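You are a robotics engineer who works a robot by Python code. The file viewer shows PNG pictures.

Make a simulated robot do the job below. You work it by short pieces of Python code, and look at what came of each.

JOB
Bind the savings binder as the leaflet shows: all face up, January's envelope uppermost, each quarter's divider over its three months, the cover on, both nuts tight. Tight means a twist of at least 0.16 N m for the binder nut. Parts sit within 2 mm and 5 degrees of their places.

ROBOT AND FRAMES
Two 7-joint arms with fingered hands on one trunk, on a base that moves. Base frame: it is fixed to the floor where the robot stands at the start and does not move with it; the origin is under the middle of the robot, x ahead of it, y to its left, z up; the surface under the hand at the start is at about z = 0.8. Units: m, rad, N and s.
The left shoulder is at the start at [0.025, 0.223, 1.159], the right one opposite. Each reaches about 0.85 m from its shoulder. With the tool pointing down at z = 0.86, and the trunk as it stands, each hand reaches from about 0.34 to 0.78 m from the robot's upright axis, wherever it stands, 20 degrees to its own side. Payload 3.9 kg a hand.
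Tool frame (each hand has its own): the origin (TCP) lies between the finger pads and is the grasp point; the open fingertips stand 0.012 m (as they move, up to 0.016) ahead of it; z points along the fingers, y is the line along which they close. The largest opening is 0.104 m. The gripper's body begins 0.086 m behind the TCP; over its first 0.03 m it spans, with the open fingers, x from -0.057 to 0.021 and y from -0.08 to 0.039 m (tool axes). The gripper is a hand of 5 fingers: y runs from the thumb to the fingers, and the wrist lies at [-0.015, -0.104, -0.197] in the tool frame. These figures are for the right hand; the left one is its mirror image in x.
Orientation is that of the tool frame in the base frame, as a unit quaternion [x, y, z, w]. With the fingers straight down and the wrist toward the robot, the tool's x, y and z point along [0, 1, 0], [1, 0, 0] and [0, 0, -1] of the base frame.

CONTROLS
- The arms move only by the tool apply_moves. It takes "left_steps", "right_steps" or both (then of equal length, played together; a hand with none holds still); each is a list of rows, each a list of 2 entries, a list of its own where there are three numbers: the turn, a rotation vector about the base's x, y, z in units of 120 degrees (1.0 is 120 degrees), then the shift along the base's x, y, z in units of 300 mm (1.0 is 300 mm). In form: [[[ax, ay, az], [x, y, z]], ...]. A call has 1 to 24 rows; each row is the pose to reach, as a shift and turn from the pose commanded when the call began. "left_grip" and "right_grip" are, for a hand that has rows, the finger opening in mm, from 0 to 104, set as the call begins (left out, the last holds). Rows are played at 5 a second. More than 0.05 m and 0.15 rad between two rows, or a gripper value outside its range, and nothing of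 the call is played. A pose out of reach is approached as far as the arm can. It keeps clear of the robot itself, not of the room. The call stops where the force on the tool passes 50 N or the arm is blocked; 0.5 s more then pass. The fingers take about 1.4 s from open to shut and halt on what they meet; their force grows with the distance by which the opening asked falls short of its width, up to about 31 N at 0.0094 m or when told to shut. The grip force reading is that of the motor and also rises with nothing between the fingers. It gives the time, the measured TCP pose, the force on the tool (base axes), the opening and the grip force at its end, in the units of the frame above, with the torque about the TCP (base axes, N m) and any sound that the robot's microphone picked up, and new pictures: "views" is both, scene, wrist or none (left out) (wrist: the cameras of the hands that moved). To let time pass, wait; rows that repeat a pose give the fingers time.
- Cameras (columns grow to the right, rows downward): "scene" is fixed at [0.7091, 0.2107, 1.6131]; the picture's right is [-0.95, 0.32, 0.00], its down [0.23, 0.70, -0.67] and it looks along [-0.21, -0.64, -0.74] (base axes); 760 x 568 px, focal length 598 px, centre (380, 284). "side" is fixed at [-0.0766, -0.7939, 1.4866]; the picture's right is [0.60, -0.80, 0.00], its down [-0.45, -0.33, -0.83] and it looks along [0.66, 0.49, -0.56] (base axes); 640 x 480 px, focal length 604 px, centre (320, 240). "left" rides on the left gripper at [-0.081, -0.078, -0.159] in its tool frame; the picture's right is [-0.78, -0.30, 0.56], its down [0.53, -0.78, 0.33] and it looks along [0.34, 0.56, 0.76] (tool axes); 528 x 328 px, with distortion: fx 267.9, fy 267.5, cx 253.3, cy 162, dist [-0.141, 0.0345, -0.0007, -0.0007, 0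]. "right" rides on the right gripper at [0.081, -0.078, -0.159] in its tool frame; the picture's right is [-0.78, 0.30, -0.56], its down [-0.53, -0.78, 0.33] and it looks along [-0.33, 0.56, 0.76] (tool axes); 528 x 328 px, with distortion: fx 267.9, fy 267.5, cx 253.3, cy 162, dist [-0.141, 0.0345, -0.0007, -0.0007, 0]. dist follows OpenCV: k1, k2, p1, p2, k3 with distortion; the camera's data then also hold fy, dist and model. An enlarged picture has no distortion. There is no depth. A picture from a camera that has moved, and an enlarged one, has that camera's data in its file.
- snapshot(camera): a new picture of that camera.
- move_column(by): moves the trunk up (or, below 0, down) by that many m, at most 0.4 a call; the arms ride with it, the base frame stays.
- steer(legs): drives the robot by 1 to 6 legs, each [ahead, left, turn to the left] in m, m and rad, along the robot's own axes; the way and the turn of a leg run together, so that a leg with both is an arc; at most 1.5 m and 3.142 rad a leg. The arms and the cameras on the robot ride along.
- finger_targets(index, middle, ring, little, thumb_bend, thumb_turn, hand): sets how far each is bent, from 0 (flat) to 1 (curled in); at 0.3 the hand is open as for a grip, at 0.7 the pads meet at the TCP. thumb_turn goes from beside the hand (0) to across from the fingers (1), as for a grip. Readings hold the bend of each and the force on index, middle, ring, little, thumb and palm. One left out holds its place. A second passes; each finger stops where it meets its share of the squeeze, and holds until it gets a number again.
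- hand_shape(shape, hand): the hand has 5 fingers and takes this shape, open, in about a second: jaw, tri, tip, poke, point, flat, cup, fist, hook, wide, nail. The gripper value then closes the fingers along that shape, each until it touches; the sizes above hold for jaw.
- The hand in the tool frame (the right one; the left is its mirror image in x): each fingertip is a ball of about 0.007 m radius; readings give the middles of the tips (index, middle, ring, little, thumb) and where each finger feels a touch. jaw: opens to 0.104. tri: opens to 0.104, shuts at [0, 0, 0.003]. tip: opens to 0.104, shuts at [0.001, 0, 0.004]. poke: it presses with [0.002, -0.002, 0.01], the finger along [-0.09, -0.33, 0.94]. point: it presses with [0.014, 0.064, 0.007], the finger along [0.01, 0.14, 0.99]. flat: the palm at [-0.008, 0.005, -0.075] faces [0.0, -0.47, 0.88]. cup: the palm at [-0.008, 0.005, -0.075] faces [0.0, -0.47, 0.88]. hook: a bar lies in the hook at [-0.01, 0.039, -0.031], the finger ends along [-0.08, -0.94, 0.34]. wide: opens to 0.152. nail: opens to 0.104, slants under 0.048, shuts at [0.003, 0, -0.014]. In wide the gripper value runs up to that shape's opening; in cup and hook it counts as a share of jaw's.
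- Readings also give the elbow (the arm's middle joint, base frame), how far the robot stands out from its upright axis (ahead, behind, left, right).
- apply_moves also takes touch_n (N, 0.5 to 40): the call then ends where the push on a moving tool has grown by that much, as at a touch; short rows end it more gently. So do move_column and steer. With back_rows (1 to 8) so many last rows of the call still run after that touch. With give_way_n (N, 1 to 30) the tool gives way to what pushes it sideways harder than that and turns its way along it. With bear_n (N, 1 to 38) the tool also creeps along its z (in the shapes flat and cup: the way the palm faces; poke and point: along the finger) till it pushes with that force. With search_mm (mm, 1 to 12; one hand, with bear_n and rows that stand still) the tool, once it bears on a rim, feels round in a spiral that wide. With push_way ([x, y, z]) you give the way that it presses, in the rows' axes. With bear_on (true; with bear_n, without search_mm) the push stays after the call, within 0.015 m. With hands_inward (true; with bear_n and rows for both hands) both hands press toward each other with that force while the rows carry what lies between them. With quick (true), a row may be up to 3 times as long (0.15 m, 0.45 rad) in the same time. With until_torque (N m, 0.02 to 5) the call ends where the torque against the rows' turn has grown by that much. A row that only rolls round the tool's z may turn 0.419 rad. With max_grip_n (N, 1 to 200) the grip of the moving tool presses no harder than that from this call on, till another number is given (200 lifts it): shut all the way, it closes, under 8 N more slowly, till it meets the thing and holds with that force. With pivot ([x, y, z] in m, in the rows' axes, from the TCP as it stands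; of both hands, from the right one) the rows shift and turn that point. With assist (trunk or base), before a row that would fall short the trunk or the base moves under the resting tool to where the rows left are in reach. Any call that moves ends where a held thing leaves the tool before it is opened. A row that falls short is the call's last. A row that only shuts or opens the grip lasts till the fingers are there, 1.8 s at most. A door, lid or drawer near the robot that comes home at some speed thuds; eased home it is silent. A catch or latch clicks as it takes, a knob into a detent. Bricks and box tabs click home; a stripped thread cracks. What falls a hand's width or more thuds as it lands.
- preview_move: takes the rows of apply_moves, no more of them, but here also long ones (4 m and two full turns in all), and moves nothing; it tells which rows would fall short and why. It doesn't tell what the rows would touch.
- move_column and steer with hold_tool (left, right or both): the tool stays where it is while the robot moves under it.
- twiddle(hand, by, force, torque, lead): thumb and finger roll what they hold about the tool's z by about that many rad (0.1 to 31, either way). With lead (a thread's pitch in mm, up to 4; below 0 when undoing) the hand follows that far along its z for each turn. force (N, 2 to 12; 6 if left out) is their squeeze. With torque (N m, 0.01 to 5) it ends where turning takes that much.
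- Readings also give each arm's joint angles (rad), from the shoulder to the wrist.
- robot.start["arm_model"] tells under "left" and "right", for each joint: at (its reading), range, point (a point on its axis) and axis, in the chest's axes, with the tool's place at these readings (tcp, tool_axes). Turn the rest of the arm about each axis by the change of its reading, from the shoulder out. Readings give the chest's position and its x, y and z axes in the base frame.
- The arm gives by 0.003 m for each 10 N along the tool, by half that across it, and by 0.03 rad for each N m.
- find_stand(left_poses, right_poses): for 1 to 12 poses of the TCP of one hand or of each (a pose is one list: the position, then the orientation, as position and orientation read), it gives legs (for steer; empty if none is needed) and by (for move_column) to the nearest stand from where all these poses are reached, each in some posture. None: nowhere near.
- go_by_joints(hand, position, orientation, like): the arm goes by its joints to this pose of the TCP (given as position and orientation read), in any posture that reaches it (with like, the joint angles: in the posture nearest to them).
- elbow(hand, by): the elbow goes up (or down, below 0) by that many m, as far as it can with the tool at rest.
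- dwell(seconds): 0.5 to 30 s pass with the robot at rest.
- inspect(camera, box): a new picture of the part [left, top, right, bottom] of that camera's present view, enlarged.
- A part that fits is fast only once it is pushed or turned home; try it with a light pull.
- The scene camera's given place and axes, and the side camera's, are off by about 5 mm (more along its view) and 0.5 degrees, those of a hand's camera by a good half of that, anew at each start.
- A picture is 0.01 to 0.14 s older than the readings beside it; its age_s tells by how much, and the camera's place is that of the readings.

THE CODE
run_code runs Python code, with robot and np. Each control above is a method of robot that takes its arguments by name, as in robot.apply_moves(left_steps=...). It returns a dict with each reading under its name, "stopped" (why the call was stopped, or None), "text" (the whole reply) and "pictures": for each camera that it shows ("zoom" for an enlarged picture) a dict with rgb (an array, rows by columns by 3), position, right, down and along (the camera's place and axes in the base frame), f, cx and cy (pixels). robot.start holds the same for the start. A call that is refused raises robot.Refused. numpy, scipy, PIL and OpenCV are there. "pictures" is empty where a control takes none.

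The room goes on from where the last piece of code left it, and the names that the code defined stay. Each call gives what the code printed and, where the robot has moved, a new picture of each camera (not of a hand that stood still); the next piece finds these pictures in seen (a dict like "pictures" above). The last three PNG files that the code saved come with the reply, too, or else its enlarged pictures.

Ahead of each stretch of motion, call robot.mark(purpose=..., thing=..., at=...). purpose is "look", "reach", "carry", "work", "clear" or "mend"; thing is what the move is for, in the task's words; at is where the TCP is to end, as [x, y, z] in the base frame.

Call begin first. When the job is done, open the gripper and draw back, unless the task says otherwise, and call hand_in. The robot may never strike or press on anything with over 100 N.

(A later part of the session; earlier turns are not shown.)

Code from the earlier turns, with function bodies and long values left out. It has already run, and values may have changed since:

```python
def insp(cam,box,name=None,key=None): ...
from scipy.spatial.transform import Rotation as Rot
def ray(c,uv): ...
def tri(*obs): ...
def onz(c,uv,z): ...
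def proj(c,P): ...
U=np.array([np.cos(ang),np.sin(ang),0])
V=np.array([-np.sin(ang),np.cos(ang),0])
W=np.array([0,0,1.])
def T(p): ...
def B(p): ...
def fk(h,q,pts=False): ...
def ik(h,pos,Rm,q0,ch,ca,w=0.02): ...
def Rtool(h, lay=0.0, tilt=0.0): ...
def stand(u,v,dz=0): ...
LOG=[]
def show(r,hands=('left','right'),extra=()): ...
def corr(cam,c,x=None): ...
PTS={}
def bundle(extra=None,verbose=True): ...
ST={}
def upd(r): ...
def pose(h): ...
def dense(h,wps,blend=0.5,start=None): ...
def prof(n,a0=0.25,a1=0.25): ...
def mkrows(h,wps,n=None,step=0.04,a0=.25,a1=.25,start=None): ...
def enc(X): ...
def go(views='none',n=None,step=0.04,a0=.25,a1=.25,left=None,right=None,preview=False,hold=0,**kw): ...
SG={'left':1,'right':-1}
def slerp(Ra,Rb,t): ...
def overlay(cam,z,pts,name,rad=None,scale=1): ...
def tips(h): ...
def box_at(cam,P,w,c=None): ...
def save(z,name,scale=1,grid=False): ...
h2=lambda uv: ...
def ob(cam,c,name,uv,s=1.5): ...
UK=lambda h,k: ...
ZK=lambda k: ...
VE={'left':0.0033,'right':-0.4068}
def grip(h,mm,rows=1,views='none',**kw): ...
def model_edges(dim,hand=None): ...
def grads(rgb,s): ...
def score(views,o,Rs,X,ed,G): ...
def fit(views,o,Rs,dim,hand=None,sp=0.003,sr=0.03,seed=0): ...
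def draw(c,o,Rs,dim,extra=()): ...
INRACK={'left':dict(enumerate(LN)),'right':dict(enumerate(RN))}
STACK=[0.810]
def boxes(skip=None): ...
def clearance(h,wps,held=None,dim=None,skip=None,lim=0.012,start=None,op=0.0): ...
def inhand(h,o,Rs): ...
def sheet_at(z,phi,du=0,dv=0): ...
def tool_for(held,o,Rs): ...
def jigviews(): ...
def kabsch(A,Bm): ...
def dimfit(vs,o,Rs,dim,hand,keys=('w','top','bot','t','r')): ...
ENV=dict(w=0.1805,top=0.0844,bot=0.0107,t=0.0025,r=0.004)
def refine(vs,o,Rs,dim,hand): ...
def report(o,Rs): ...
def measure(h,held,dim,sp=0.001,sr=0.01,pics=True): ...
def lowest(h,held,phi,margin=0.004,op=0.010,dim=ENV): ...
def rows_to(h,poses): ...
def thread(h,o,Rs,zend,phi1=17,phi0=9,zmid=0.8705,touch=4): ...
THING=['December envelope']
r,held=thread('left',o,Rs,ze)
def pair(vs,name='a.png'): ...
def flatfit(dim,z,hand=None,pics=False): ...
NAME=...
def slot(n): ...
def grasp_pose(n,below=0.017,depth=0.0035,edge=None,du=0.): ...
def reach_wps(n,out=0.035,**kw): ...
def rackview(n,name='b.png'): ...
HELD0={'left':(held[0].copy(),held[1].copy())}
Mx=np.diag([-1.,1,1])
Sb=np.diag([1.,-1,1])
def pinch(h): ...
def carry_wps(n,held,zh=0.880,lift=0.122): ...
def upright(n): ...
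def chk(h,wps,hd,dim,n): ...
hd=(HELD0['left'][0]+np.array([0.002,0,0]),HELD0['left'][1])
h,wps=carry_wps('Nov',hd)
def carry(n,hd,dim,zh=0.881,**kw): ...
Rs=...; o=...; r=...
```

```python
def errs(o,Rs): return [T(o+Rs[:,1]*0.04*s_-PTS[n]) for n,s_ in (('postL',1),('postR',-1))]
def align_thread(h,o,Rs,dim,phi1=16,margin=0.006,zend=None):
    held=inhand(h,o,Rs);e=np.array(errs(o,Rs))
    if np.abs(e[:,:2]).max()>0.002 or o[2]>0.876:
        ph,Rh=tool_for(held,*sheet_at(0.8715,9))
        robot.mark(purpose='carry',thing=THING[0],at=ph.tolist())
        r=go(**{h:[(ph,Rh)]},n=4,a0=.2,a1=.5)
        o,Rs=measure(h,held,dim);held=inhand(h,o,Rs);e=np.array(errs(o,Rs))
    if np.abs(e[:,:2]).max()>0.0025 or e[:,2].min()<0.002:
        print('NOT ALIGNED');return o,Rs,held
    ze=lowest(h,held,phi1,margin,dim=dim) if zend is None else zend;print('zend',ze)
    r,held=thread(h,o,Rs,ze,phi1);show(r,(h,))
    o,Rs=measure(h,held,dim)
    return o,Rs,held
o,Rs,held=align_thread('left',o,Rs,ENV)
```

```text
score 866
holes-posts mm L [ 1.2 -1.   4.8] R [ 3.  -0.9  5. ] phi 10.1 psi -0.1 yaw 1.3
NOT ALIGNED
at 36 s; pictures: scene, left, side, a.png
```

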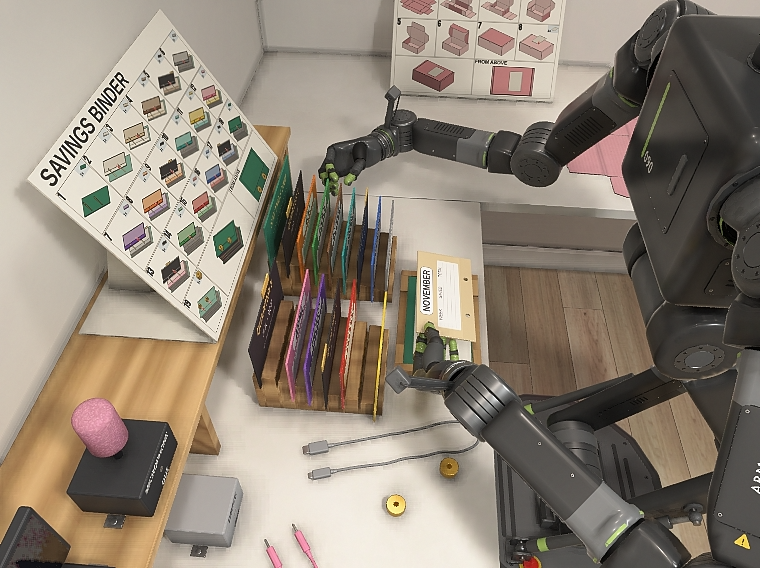

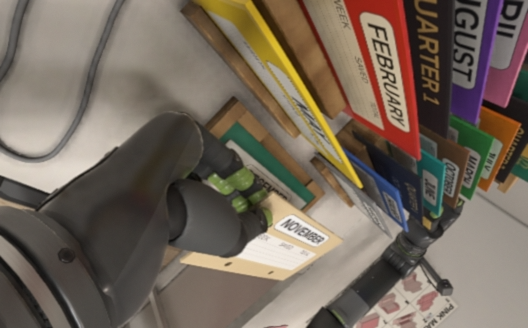

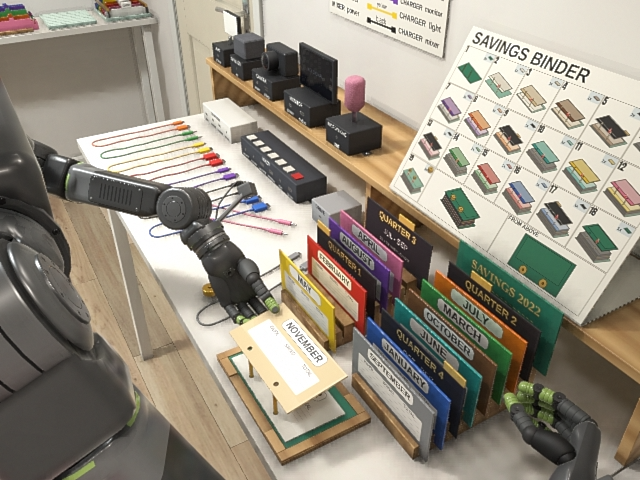

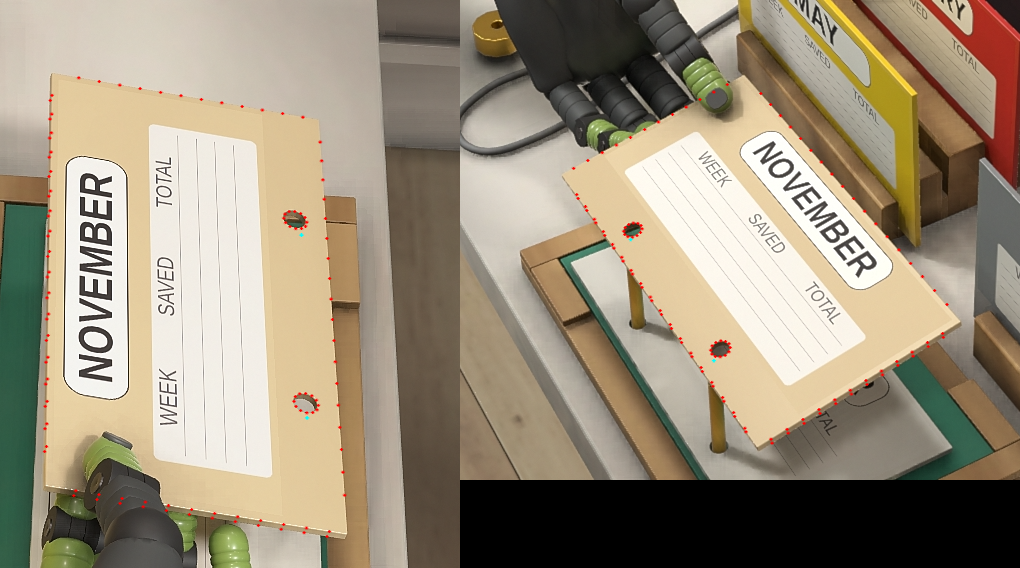

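```python
print(inhand('left',o,Rs))
for l in LOG[-2:]: print(l['time_s'],T(l['left_position']),l['left_orientation'],l['left_joint angles'],l['left_finger forces'],l['left_fingertips'])
r=robot.snapshot(camera='left');print(r.keys());print(r['text'][:600])
o,Rs=measure('left',held,ENV)
```

```text
(array([ 0.0713, -0.0136,  0.0799]), array([[-0.9899, -0.0538, -0.1312],
       [ 0.1274,  0.0693, -0.9894],
       [ 0.0623, -0.9961, -0.0618]]))
35.3 [ 0.5338 -0.1139  0.894 ] [-0.218, -0.682, 0.697, 0.031] [0.286, 0.925, -0.789, 2.056, 1.396, -0.745, 2.065] [12.5, 4.9, 0.8, 0.1, 16.4, 0.0] [[-0.0018, 0.006, 0.0036], [0.0115, 0.0052, 0.0029], [0.0273, 0.0045, -0.0003], [0.0432, 0.0031, -0.0114], [0.0004, -0.0053, 0.0017]]
36.5 [ 0.5366 -0.1164  0.8823] [0.218, 0.69, -0.69, 0.001] [0.253, 0.909, -0.794, 2.066, 1.258, -0.698, 2.136] [12.0, 4.5, 1.2, 0.0, 17.3, 0.0] [[-0.0039, 0.0075, 0.004], [0.0106, 0.0063, 0.003], [0.0273, 0.0045, -0.0003], [0.0432, 0.0031, -0.0114], [-0.0002, -0.0058, 0.0017]]
dict_keys(['stopped', 'text', 'taken', 'pictures'])
taken
score 867
holes-posts mm L [ 1.2 -1.   4.8] R [ 3.  -0.9  4.9] phi 10.2 psi -0.1 yaw 1.3
at 36 s; pictures: a.png
```

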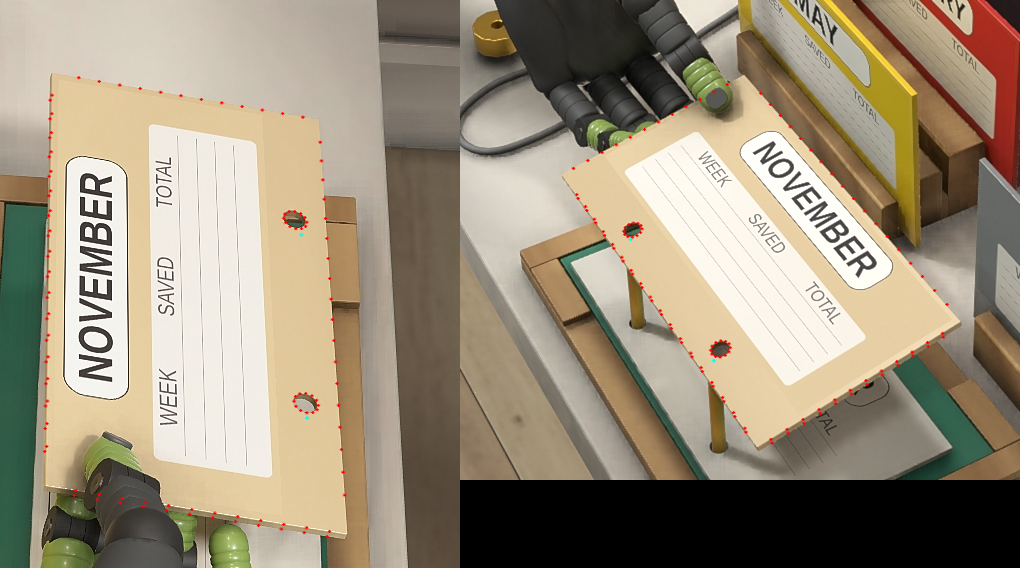

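```python
def align_thread(h,o,Rs,dim,phi1=16,margin=0.006,zend=None,tries=2):
    held=inhand(h,o,Rs)
    for i in range(tries):
        e=np.array(errs(o,Rs))
        if np.abs(e[:,:2]).max()<=0.0013 and o[2]<0.876:break
        ph,Rh=tool_for(held,*sheet_at(0.8708,9))
        robot.mark(purpose='carry',thing=THING[0],at=ph.tolist())
        r=go(**{h:[(ph,Rh)]},n=4 if o[2]>0.876 else 2,a0=.2,a1=.5)
        o,Rs=measure(h,held,dim,0.0015,0.015);h1=inhand(h,o,Rs)
        print(' in-hand change mm',np.round((h1[0]-held[0])*1000,1),'deg',np.round(np.rad2deg(Rot.from_matrix(h1[1]@held[1].T).as_rotvec()),1),r[h+'_fingertips'][0]);held=h1
    e=np.array(errs(o,Rs))
    if np.abs(e[:,:2]).max()>0.002 or e[:,2].min()<0.0015:
        print('NOT ALIGNED');return o,Rs,held,False
    ze=lowest(h,held,phi1,margin,dim=dim) if zend is None else zend;print('zend',ze)
    r,held=thread(h,o,Rs,ze,phi1,zmid=min(0.8705,o[2]-0.0005));show(r,(h,))
    o,Rs=measure(h,held,dim,0.0015,0.015);e=np.array(errs(o,Rs))
    ok=e[:,2].max()<-0.0025 and np.abs(e[:,:2]).max()<0.0018
    print('threaded',ok)
    return o,Rs,held,ok
o,Rs,held,ok=align_thread('left',o,Rs,ENV)
```

```text
score 879
holes-posts mm L [1.1 0.  6.5] R [1.4 0.1 6.7] phi 9.1 psi -0.1 yaw 0.2
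 in-hand change mm [-0.4  0.6  1.3] deg [ 0.  -0.1 -0.1] [-0.0039, 0.0075, 0.004]
score 878
holes-posts mm L [ 0.2 -0.2  5.2] R [ 0.3 -0.1  5.3] phi 9.2 psi -0.1 yaw 0.1
 in-hand change mm [ 0.9 -0.7 -0.5] deg [-0.1  0.2  0.1] [-0.0039, 0.0075, 0.004]
zend 0.855
t 39.7 stopped None
left T [ 0.5344 -0.1163  0.8753] q [-0.261, -0.675, 0.689, -0.027] F [1.1 0.4 0.3] M [0.02 0.01 0.01] open 0.0007 gf 20.2 ff [12.0, 3.6, 1.1, 0.0, 16.5, 0.0]
   j [0.222, 0.908, -0.803, 2.053, 1.23, -0.63, 2.03] elb [0.262 0.294 1.014]
score 753
holes-posts mm L [ -0.4   0.1 -10.1] R [ -0.2   0.1 -10.5] phi 16.1 psi 0.3 yaw 0.2
threaded True
at 40 s; pictures: scene, left, side, a.png
```

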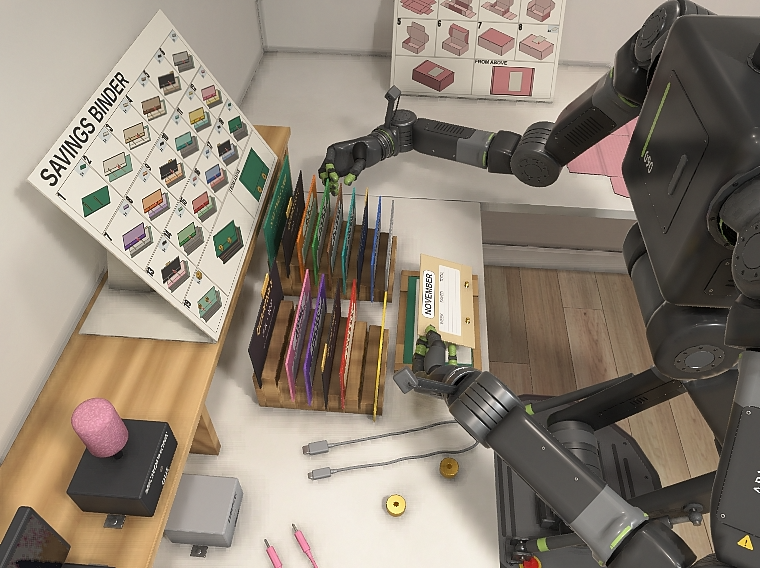

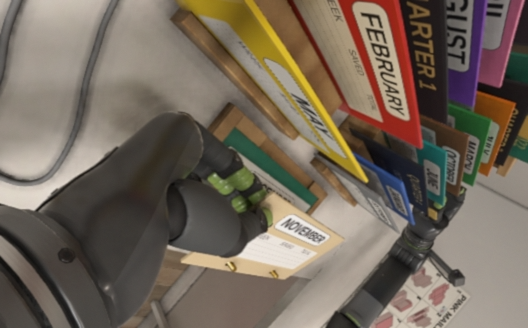

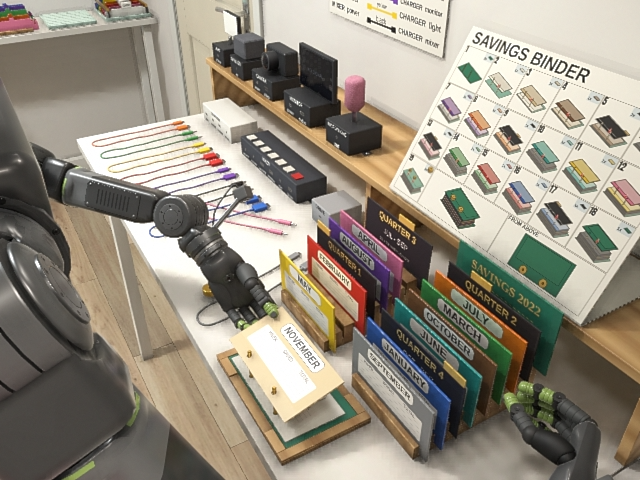

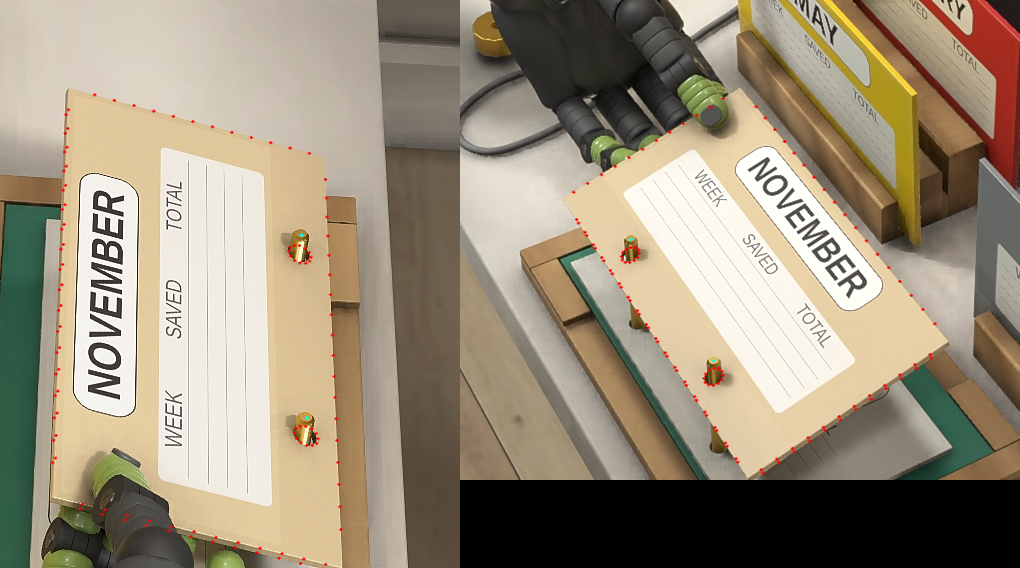

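```python
def release(h,nxt=None,op=9,**kw):
    p,Rm=pose(h);s=SG[h];wps=[(p+V*s*0.04+W*0.003,Rm,0.015)]
    if nxt:
        _,k=slot(nxt);pg,Rg=grasp_pose(nxt,**kw);g=T(pg);vo=VE[h]+s*0.04
        wps+=[(B([0.56,vo-s*0.008,max(0.897,g[2]-0.01)]),slerp(Rm,Rg,0.5),0.04),(B([g[0],vo,g[2]]),Rg)]
        print('clear',{k:v for k,v in clearance(h,wps,lim=0.008,op=0.008).items() if v[1]>0.1})
        X=mkrows(h,wps,None,0.04,.3,.25)
    else: X=np.array([np.r_[V*s*d+W*dz,0,0,0] for d,dz in((.006,.001),(.022,.002),(.04,.003))])
    X=np.vstack([np.zeros(6),X])
    robot.mark(purpose='clear',thing=THING[0],at=wps[-1][0].tolist())
    r=robot.apply_moves(**{h+'_steps':enc(X),h+'_grip':op});upd(r);show(r,(h,))
    s_=[l for l in r['text'].split('\n') if 'sound' in l or 'hear' in l]
    if s_:print(s_)
    return r
def settle(n,dim,name='a.png'):
    o,Rs,vs=flatfit(dim,STACK[0]+dim['t']/2)
    pair([dict(rgb=draw(c,o,Rs,dim)) for c in vs],name)
    STACK[0]=o[2]+dim['t']/2;print(n,'stack top %.4f'%STACK[0])
del INRACK['left'][1]
r=release('left','Aug')
settle('Nov',ENV)
```

```text
clear {}
t 44.0 stopped None
left T [0.7051 0.0421 0.9145] q [-0.588, -0.392, 0.591, -0.389] F [ 0.3 -0.3 -1. ] M [0.01 0.   0.  ] open 0.0065 gf 0.0 ff [0.0, 0.0, 0.0, 0.0, 0.1, 0.1]
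   j [0.307, 0.534, -0.152, 1.175, 2.206, -1.009, -0.138] elb [0.306 0.21  0.953]
lying: score 1056 mid z 0.8146 holes-posts mm L [  0.3   0.7 -50.4] R [  0.8   0.8 -50.5] phi -0.1 psi 0.0 yaw 0.3
Nov stack top 0.8159
at 44 s; pictures: scene, left, side, a.png
```

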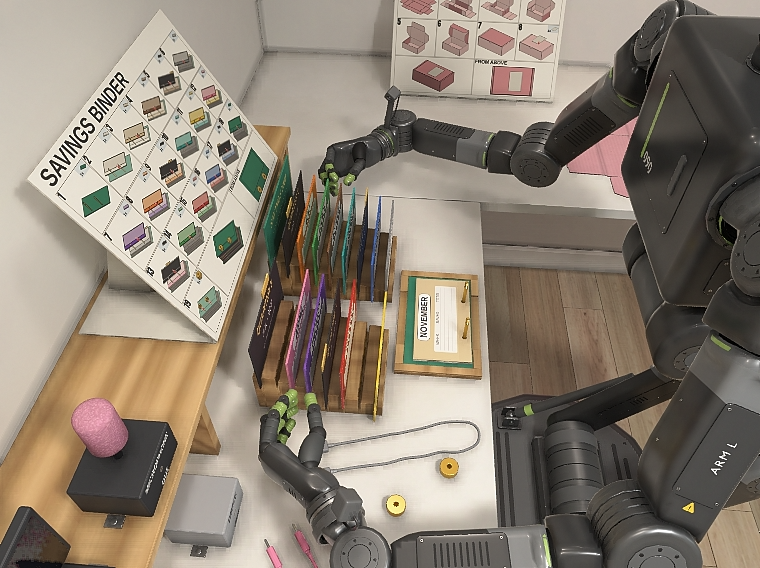

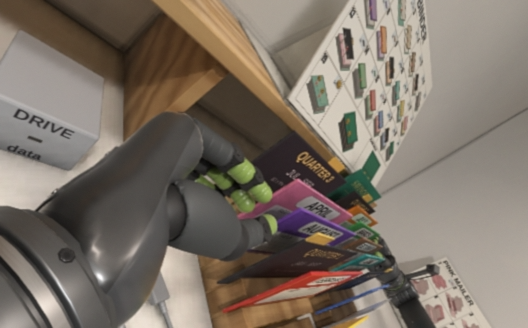

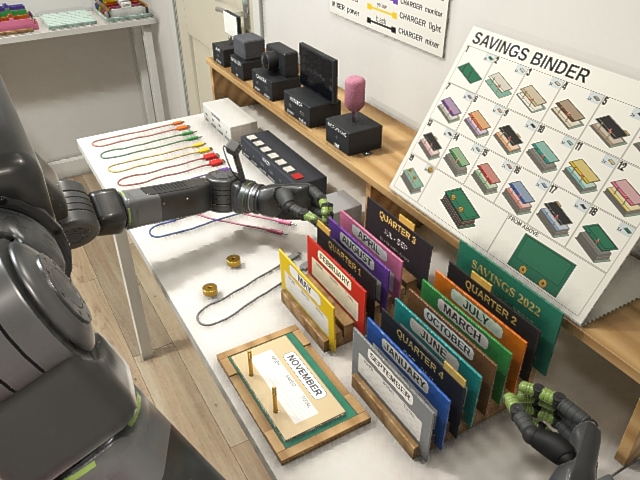

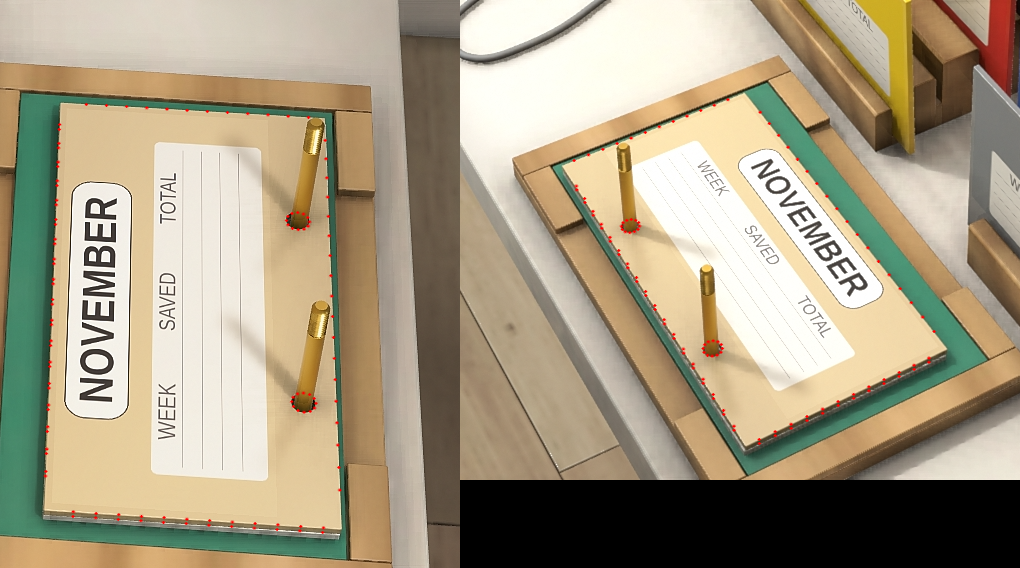

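```python
ENV['t']=0.0028
def reach(n,**kw):
    THING[0]=NAME[n];h,k=slot(n);p,Rm=pose(h)
    if T(p)[0]<0.58:
        h,wps=reach_wps(n,**kw);args=dict(step=0.035,a0=.15,a1=.5)
    else:
        pg,Rg=grasp_pose(n,**kw);wps=[(pg+V*SG[h]*0.026,Rg,0.008),(pg,Rg)];args=dict(n=7,a0=.2,a1=.55)
    print('clear',clearance(h,wps,skip=n,op=0.008,lim=0.008))
    robot.mark(purpose='reach',thing=THING[0],at=wps[-1][0].tolist())
    r=go(**{h:wps},**args);show(r,(h,));print('err',T(pose(h)[0]-wps[-1][0])*1000)
    rackview(n);return r
r=reach('Oct',depth=0.003)
```

```text
clear {'hand-Jun': (1.8, 0.86, 19), 'hand-Mar': (-5.0, 1.0, 6)}
t 45.8 stopped None
right T [ 0.7047 -0.4043  0.9173] q [0.587, 0.393, 0.589, -0.392] F [-0.7 -0.5 -0.4] M [-0.01  0.03 -0.02] open 0.0079 gf 0.2 ff [0.0, 0.1, 0.0, 0.0, 0.1, 0.0]
   j [0.321, 0.274, 0.264, 1.18, 1.751, -1.271, -0.017] elb [ 0.316 -0.495  0.927]
err [ 1.3969 -0.4686  1.7   ]
at 46 s; pictures: scene, right, side, b.png
```

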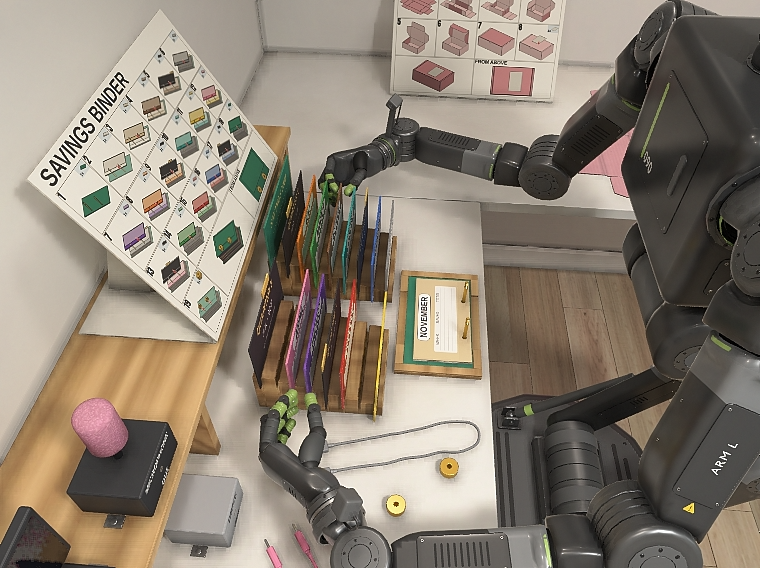

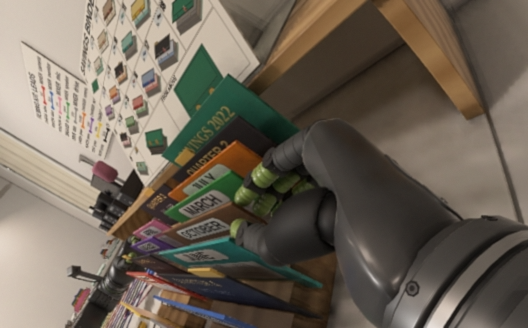

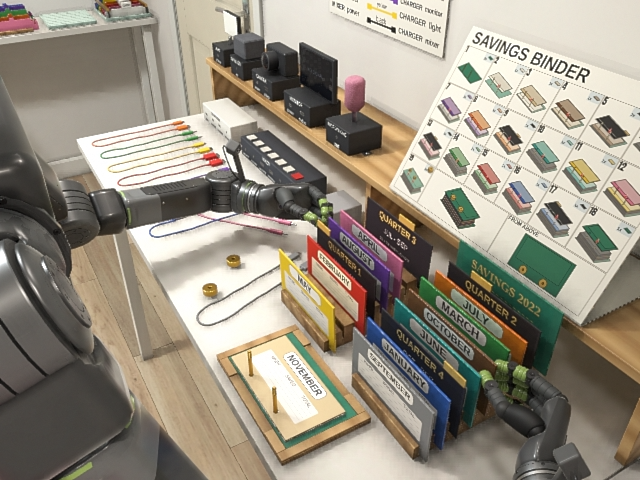

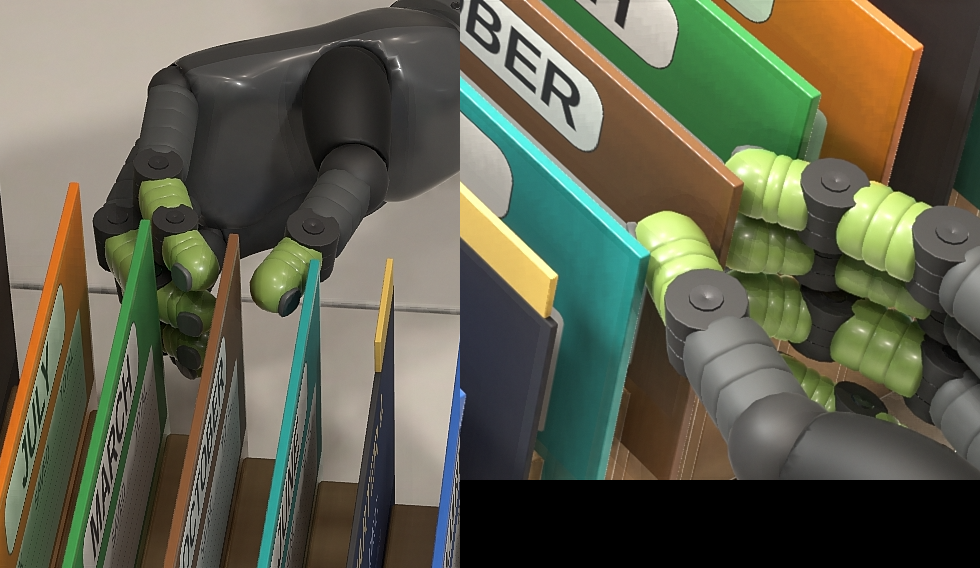

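```python
def mirror(hd): return Mx@hd[0],Mx@hd[1]@Sb
HL=(np.array([0.0705,-0.0115,0.082]),slerp(HELD0['left'][1],held[1],0.5))
HELD0={'left':HL,'right':mirror(HL)}
def fetch(n,dim,hd=None,zh=0.880,**kw):
    h,k=slot(n);hd=HELD0[h] if hd is None else hd
    _,wps=carry_wps(n,hd,zh,**kw);c=chk(h,wps,upright(n),dim,n);print('clear',c)
    if any(v[0]<2 for k_,v in c.items() if k_ not in('sheet-pL','sheet-pR')): print('PATH TIGHT');return None
    if not pinch(h): print('NO GRIP');return None
    del INRACK[h][k]
    r=carry(n,hd,dim,zh,**kw)
    o,Rs=measure(h,hd,dim,0.003,0.03);print(inhand(h,o,Rs))
    return o,Rs
res=fetch('Oct',ENV)
```

```text
clear {'sheet-pL': (0.9, 1.0, 72), 'sheet-pR': (5.7, 1.0, 27)}
pinch [11.4, 3.3, 4.4, 0.1, 18.5, 0.0] 0.0 [[0.0089, 0.001, 0.0037], [-0.0108, 0.0012, 0.003], [-0.0285, 0.0016, 0.0014], None, [-0.0008, -0.0023, 0.0031]] None
t 51.7 stopped None
right T [ 0.5346 -0.2874  0.8916] q [0.719, -0.069, 0.247, -0.646] F [ 0.   0.2 -0.6] M [-0.01 -0.    0.02] open 0.0 gf 20.0 ff [13.0, 3.2, 3.0, 0.0, 19.1, 0.0]
   j [-0.084, 0.431, -0.051, 2.044, 1.222, -1.389, 1.796] elb [ 0.193 -0.541  0.92 ]
[[0.0098, 0.0009, 0.0039], [-0.0112, 0.0012, 0.0031], [-0.0282, 0.0007, -0.0003], None, [0.0009, -0.0023, 0.0033]]
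score 735
holes-posts mm L [6.3 4.6 4.1] R [2.1 4.8 6.1] phi 15.7 psi -1.4 yaw -3.0
(array([-0.0685, -0.0006,  0.0878]), array([[ 1.    , -0.0037, -0.0048],
       [-0.0048, -0.0208, -0.9998],
       [ 0.0036,  0.9998, -0.0208]]))
at 52 s; pictures: scene, right, side, a.png
```

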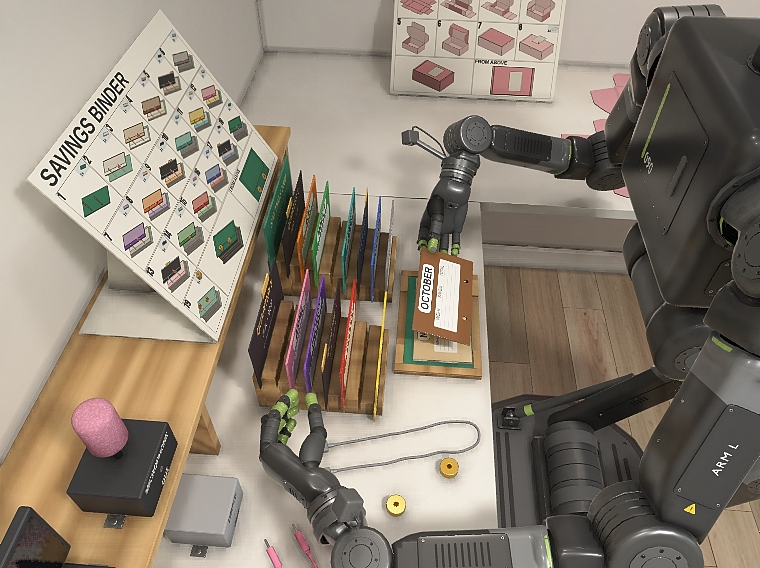

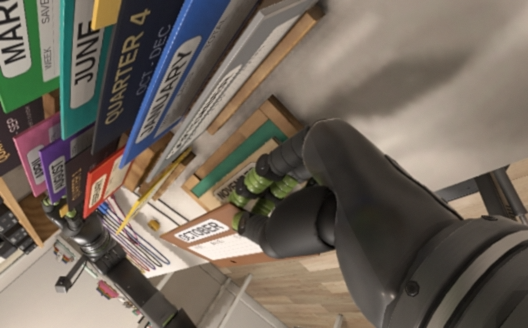

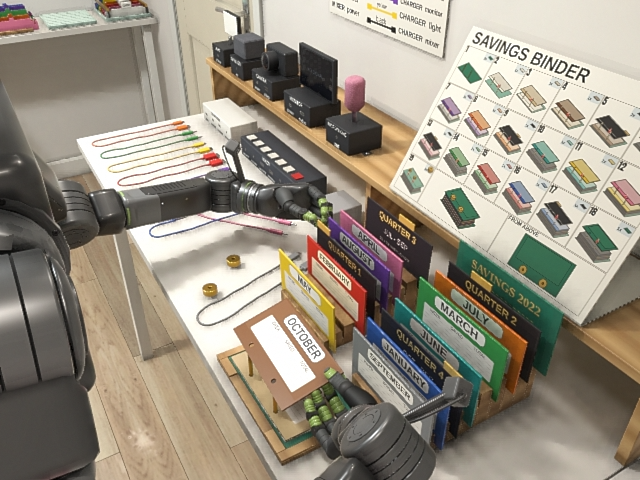

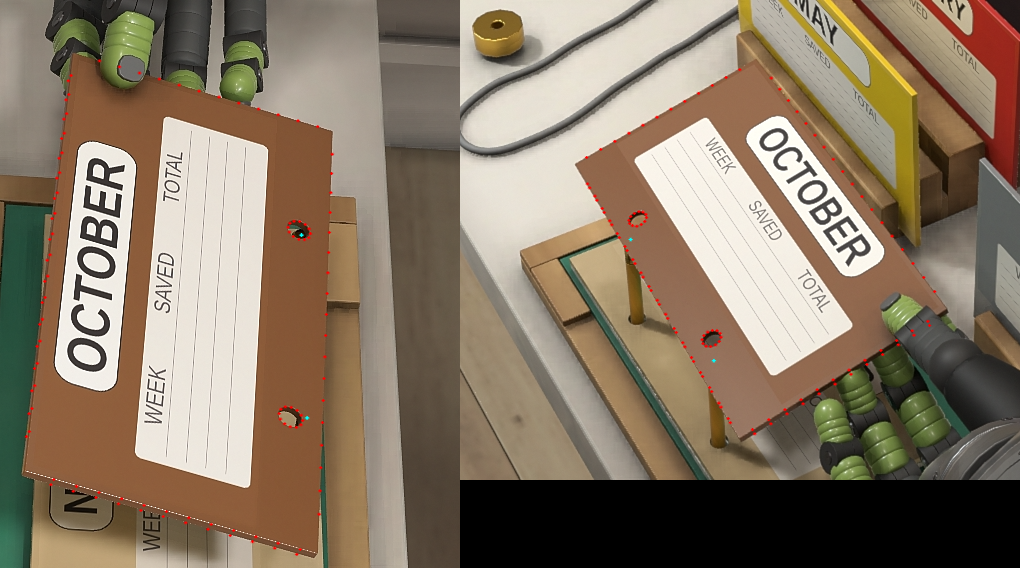

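```python
o,Rs,held,ok=align_thread('right',*res,ENV)
HELD0['right']=held
```

```text
score 393
holes-posts mm L [-2.9 -5.2  7.5] R [-5.6 -5.   8.7] phi 11.2 psi -0.9 yaw -2.0
 in-hand change mm [-4.1 -3.1 -5.6] deg [-0.9  1.6 -2.3] [0.0044, 0.0056, 0.0042]
score 792
holes-posts mm L [-5.8  1.4  5. ] R [1.5 1.7 4.7] phi 3.9 psi 0.2 yaw 5.2
 in-hand change mm [-3.5  0.6 -0.1] deg [ 0.2 -5.3  5.2] [0.0053, 0.0065, 0.004]
NOT ALIGNED
at 54 s; pictures: scene, right, side, a.png
```

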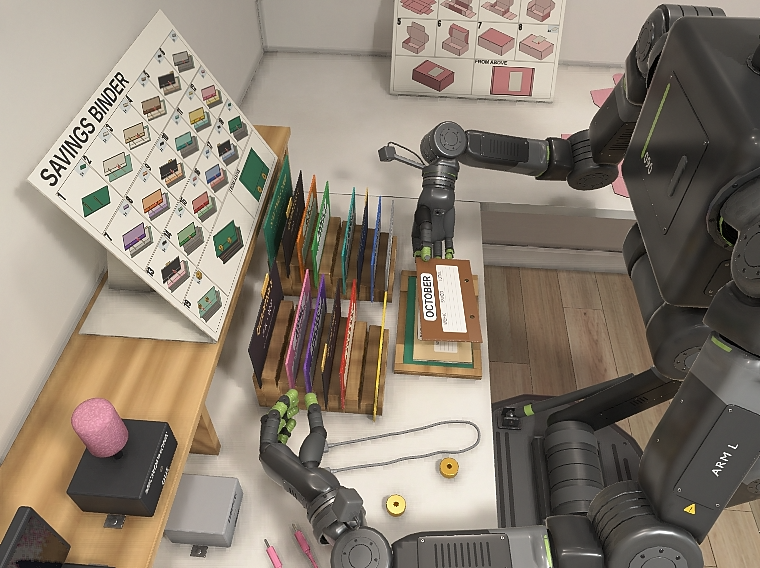

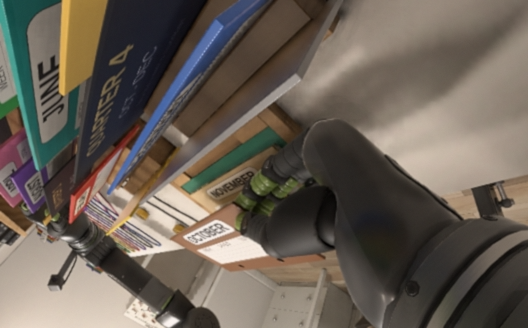

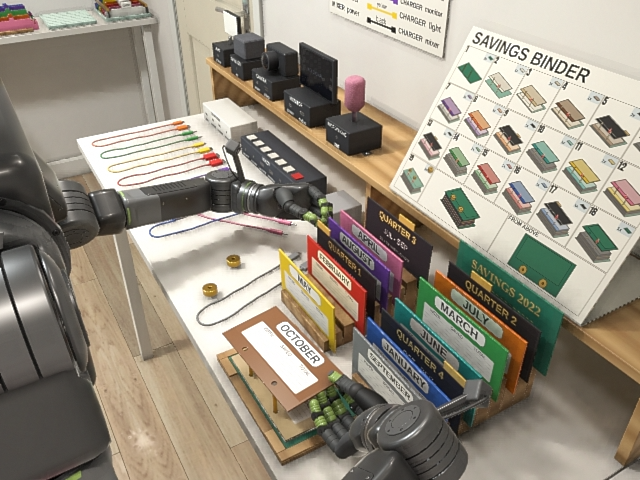

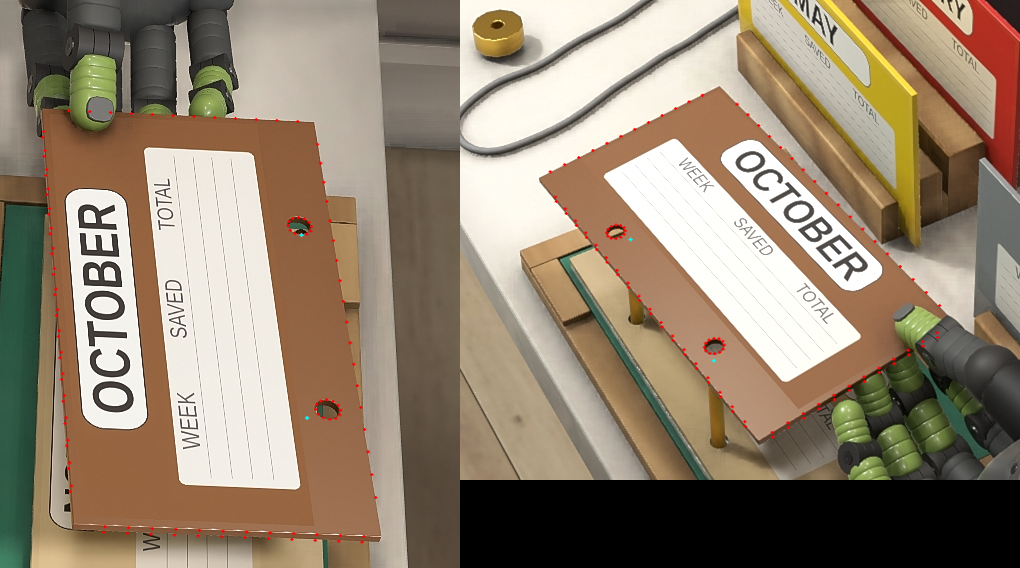

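```python
def measure(h,held,dim,sp=0.001,sr=0.01,pics=True,thr=620):
    p,Rm=pose(h);o0,Rs0=p+Rm@held[0],Rm@held[1];vs=jigviews();best=None
    for i,(a_,b_) in enumerate(((sp,sr),(0.003,0.035),(0.005,0.055),(0.005,0.055))):
        o,Rs,sc=fit(vs,o0,Rs0,dim,h,a_,b_,seed=i);o,Rs,sc=refine(vs,o,Rs,dim,h)
        if best is None or sc>best[2]:best=(o,Rs,sc)
        if best[2]>thr:break
    o,Rs,sc=best;print('score',round(sc),end=' ');report(o,Rs)
    if pics: pair([dict(rgb=draw(c,o,Rs,dim,[PTS['postL'],PTS['postR']])) for c in vs])
    MS[0]=(o,Rs,sc,vs)
    if sc<thr: raise RuntimeError('poor fit')
    return o,Rs
MS=[None]
for l in LOG[-3:]: print(l['time_s'],l['right_finger forces'],l['right_fingertips'])
o,Rs,held,ok=align_thread('right',o,Rs,ENV)
print(held)
```

```text
51.7 [13.0, 3.2, 3.0, 0.0, 19.1, 0.0] [[0.0097, 0.0042, 0.0029], [-0.0107, 0.0062, 0.0029], [-0.0277, 0.0059, -0.0005], [-0.043, 0.0035, -0.0115], [0.0008, -0.0074, 0.0034]]
52.6 [11.6, 3.7, 2.1, 0.0, 17.1, 0.0] [[0.0044, 0.0056, 0.0042], [-0.0107, 0.0062, 0.0029], [-0.0272, 0.0044, -0.0005], [-0.043, 0.0035, -0.0115], [-0.0021, -0.0058, 0.0028]]
53.5 [11.9, 3.7, 2.6, 0.0, 17.9, 0.0] [[0.0053, 0.0065, 0.004], [-0.0107, 0.0062, 0.0029], [-0.0277, 0.0055, -0.0002], [-0.043, 0.0035, -0.0115], [-0.0005, -0.0068, 0.0031]]
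score 714 holes-posts mm L [ 0.1 -0.7  4.2] R [-0.4 -0.6  4.4] phi 9.4 psi -0.2 yaw -0.3
 in-hand change mm [ 1.3 -0.2  1. ] deg [ 0.3  0.5 -0.4] [0.0053, 0.0065, 0.004]
zend 0.855
t 56.3 stopped None
right T [ 0.538  -0.2887  0.8754] q [0.703, -0.051, 0.267, -0.657] F [ 0.3  0.3 -0.2] M [-0.03  0.02  0.  ] open 0.0 gf 20.0 ff [12.1, 3.8, 1.4, 0.0, 17.2, 0.0]
   j [-0.113, 0.412, -0.038, 1.976, 1.264, -1.325, 1.662] elb [ 0.184 -0.532  0.92 ]
score 664 holes-posts mm L [-0.9 -0.9 -0.6] R [ 0.8 -0.7 -4.7] phi 13.5 psi 2.9 yaw 1.2
threaded False
(array([-0.0749, -0.0034,  0.0831]), array([[ 0.9974, -0.0595,  0.0402],
       [ 0.0394, -0.0148, -0.9991],
       [ 0.06  ,  0.9981, -0.0124]]))
at 56 s; pictures: scene, right, side, a.png
```

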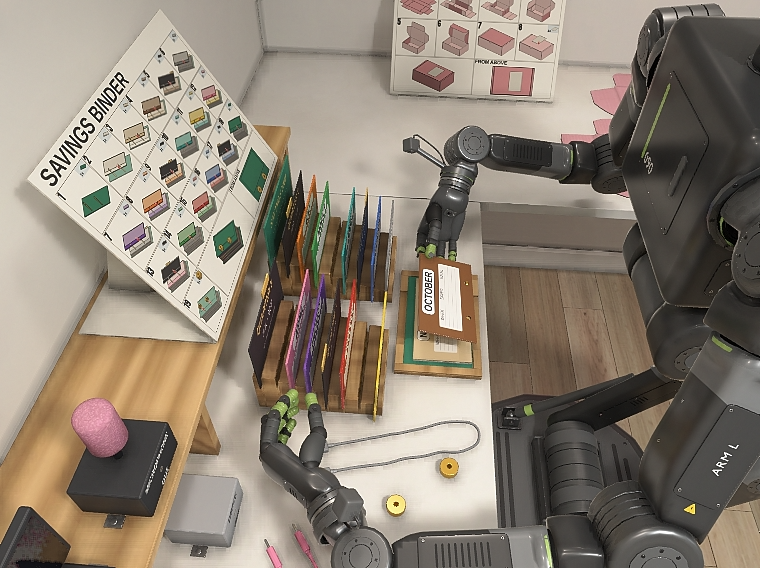

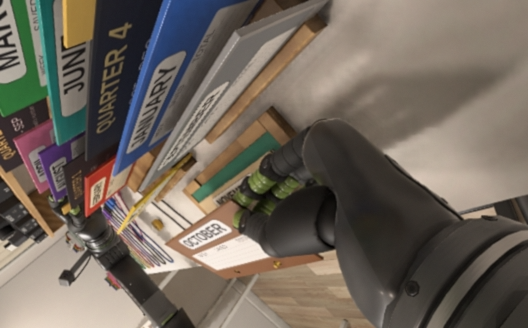

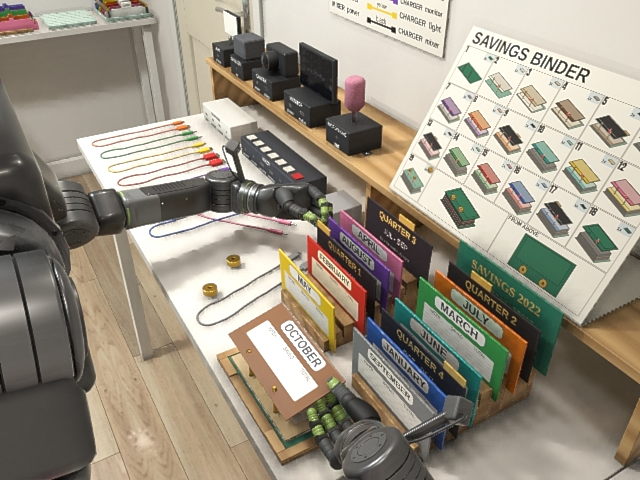

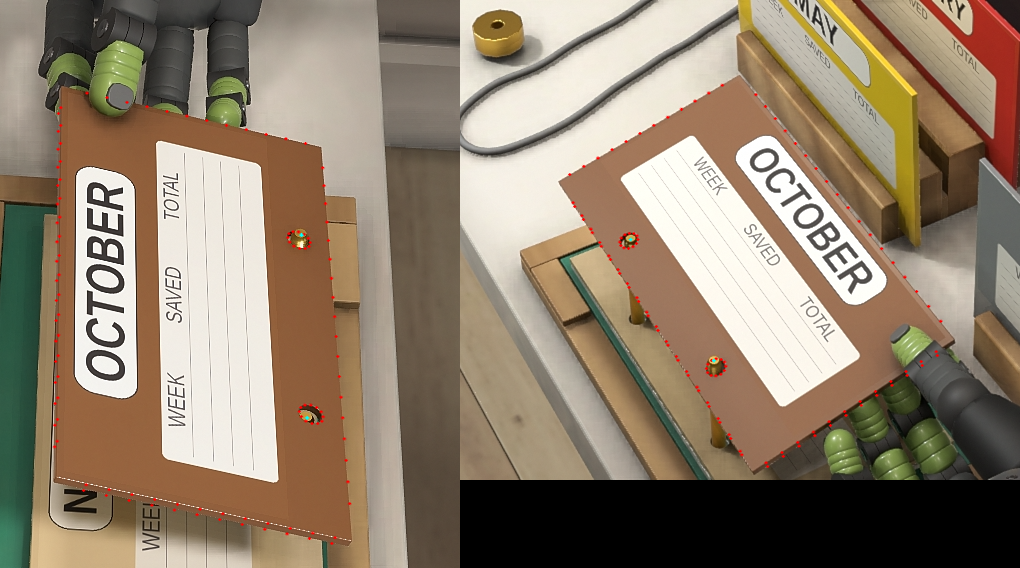

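```python
pz,Rz=tool_for(held,*sheet_at(0.855,16));p,Rm=pose('right')
print('hand err',T(p-pz)*1000,np.rad2deg(T(Rot.from_matrix(Rm@Rz.T).as_rotvec())))
h1=inhand('right',o,Rs);print('in hand',(h1[0]-held[0])*1000,np.rad2deg(Rot.from_matrix(h1[1]@held[1].T).as_rotvec()),ST['right_fingertips'])
def nudge(h,o,yaw=0,du=0,dv=0,dz=0,n=2,purpose='mend'):
    p,Rm=pose(h);Rz=Rot.from_rotvec(W*np.deg2rad(yaw)).as_matrix()
    tg=o+Rz@(p-o)+B([du,dv,dz])
    robot.mark(purpose=purpose,thing=THING[0],at=tg.tolist())
    return go(**{h:[(tg,Rz@Rm)]},n=n,a0=.1,a1=.1)
r=nudge('right',o,yaw=-1.3,dv=0.0008)
o,Rs=measure('right',h1,ENV,0.002,0.02)
```

```text
hand err [1.3766 0.1324 0.5096] [0.1054 0.303  0.1288]
in hand [ 0.9209 -6.4161 -0.8912] [ 2.8899 -0.2438  2.3784] [[0.0066, 0.0067, 0.0048], [-0.0109, 0.0071, 0.0042], [-0.0271, 0.0056, 0.0004], [-0.043, 0.0035, -0.0115], [0.0013, -0.0048, 0.0033]]
score 651 holes-posts mm L [-0.   0.4 -2.4] R [-0.9  0.6 -6.6] phi 14.9 psi 3.0 yaw -0.6
at 57 s; pictures: scene, side, a.png
```

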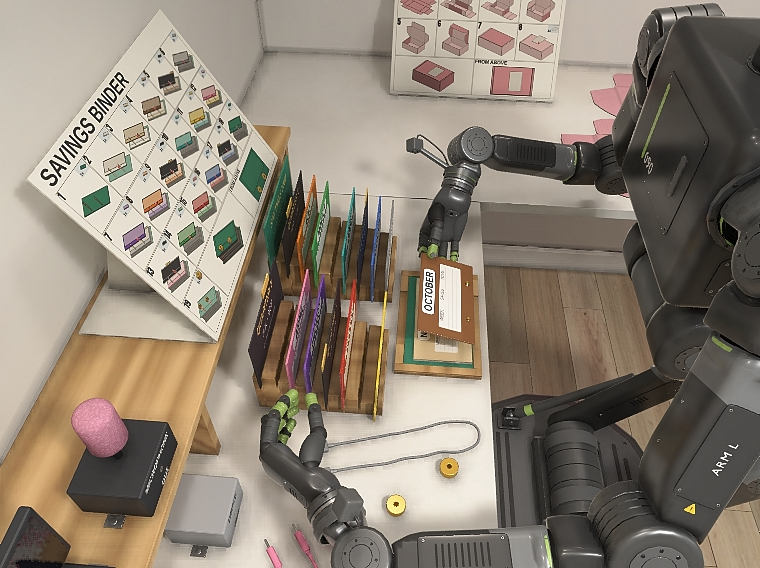

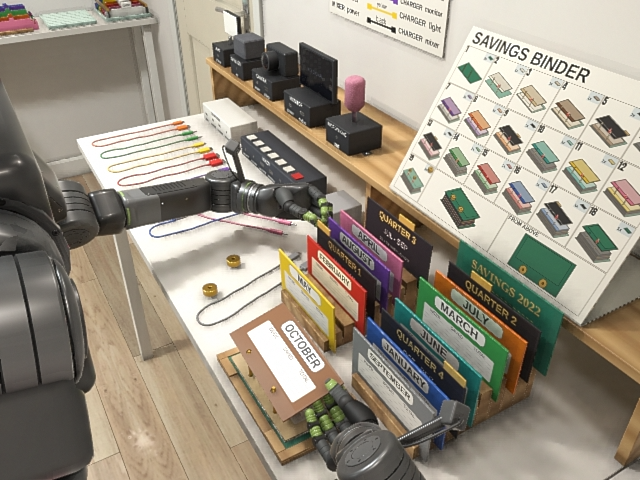

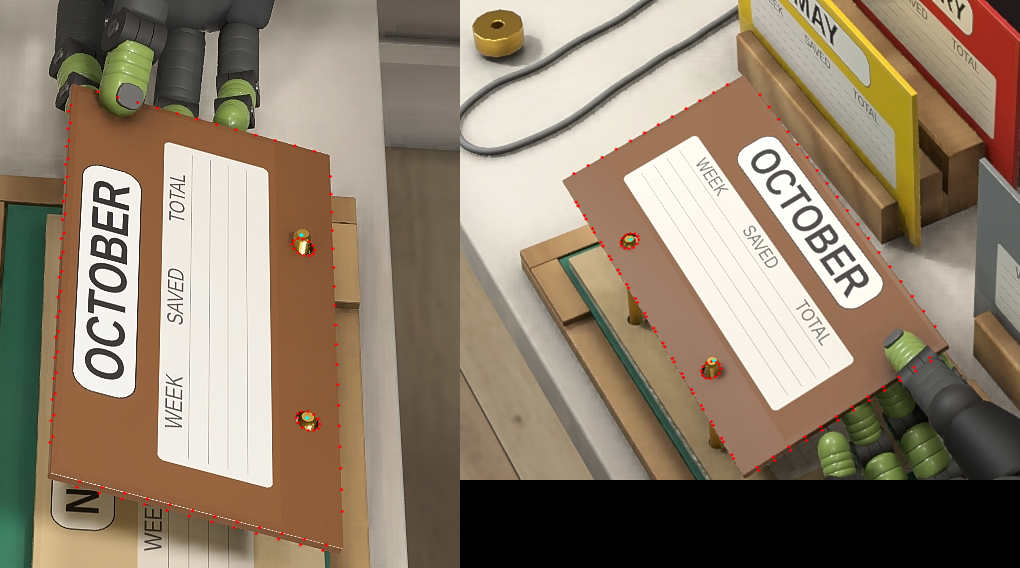

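```python
HELD0['right']=(np.array([-0.072,-0.003,0.085]),slerp(held[1],np.array([[1.,0,0],[0,0,-1],[0,1,0]]),0.4))
r=release('right')
settle('Oct',ENV)
```

```text
t 60.1 stopped None
right T [ 0.5345 -0.3277  0.8774] q [0.7, -0.058, 0.275, -0.657] F [0.5 1.  0.2] M [ 0.02  0.02 -0.01] open 0.0089 gf 0.1 ff [0.0, 0.1, 0.1, 0.0, 0.1, 0.0]
   j [-0.155, 0.466, 0.052, 1.957, 1.358, -1.337, 1.607] elb [ 0.174 -0.55   0.928]
lying: score 535 mid z 0.8122 holes-posts mm L [  0.4   2.4 -52.3] R [  0.9   2.4 -53.4] phi 1.4 psi 0.8 yaw 0.4
Oct stack top 0.8136
at 60 s; pictures: scene, right, side, a.png
```

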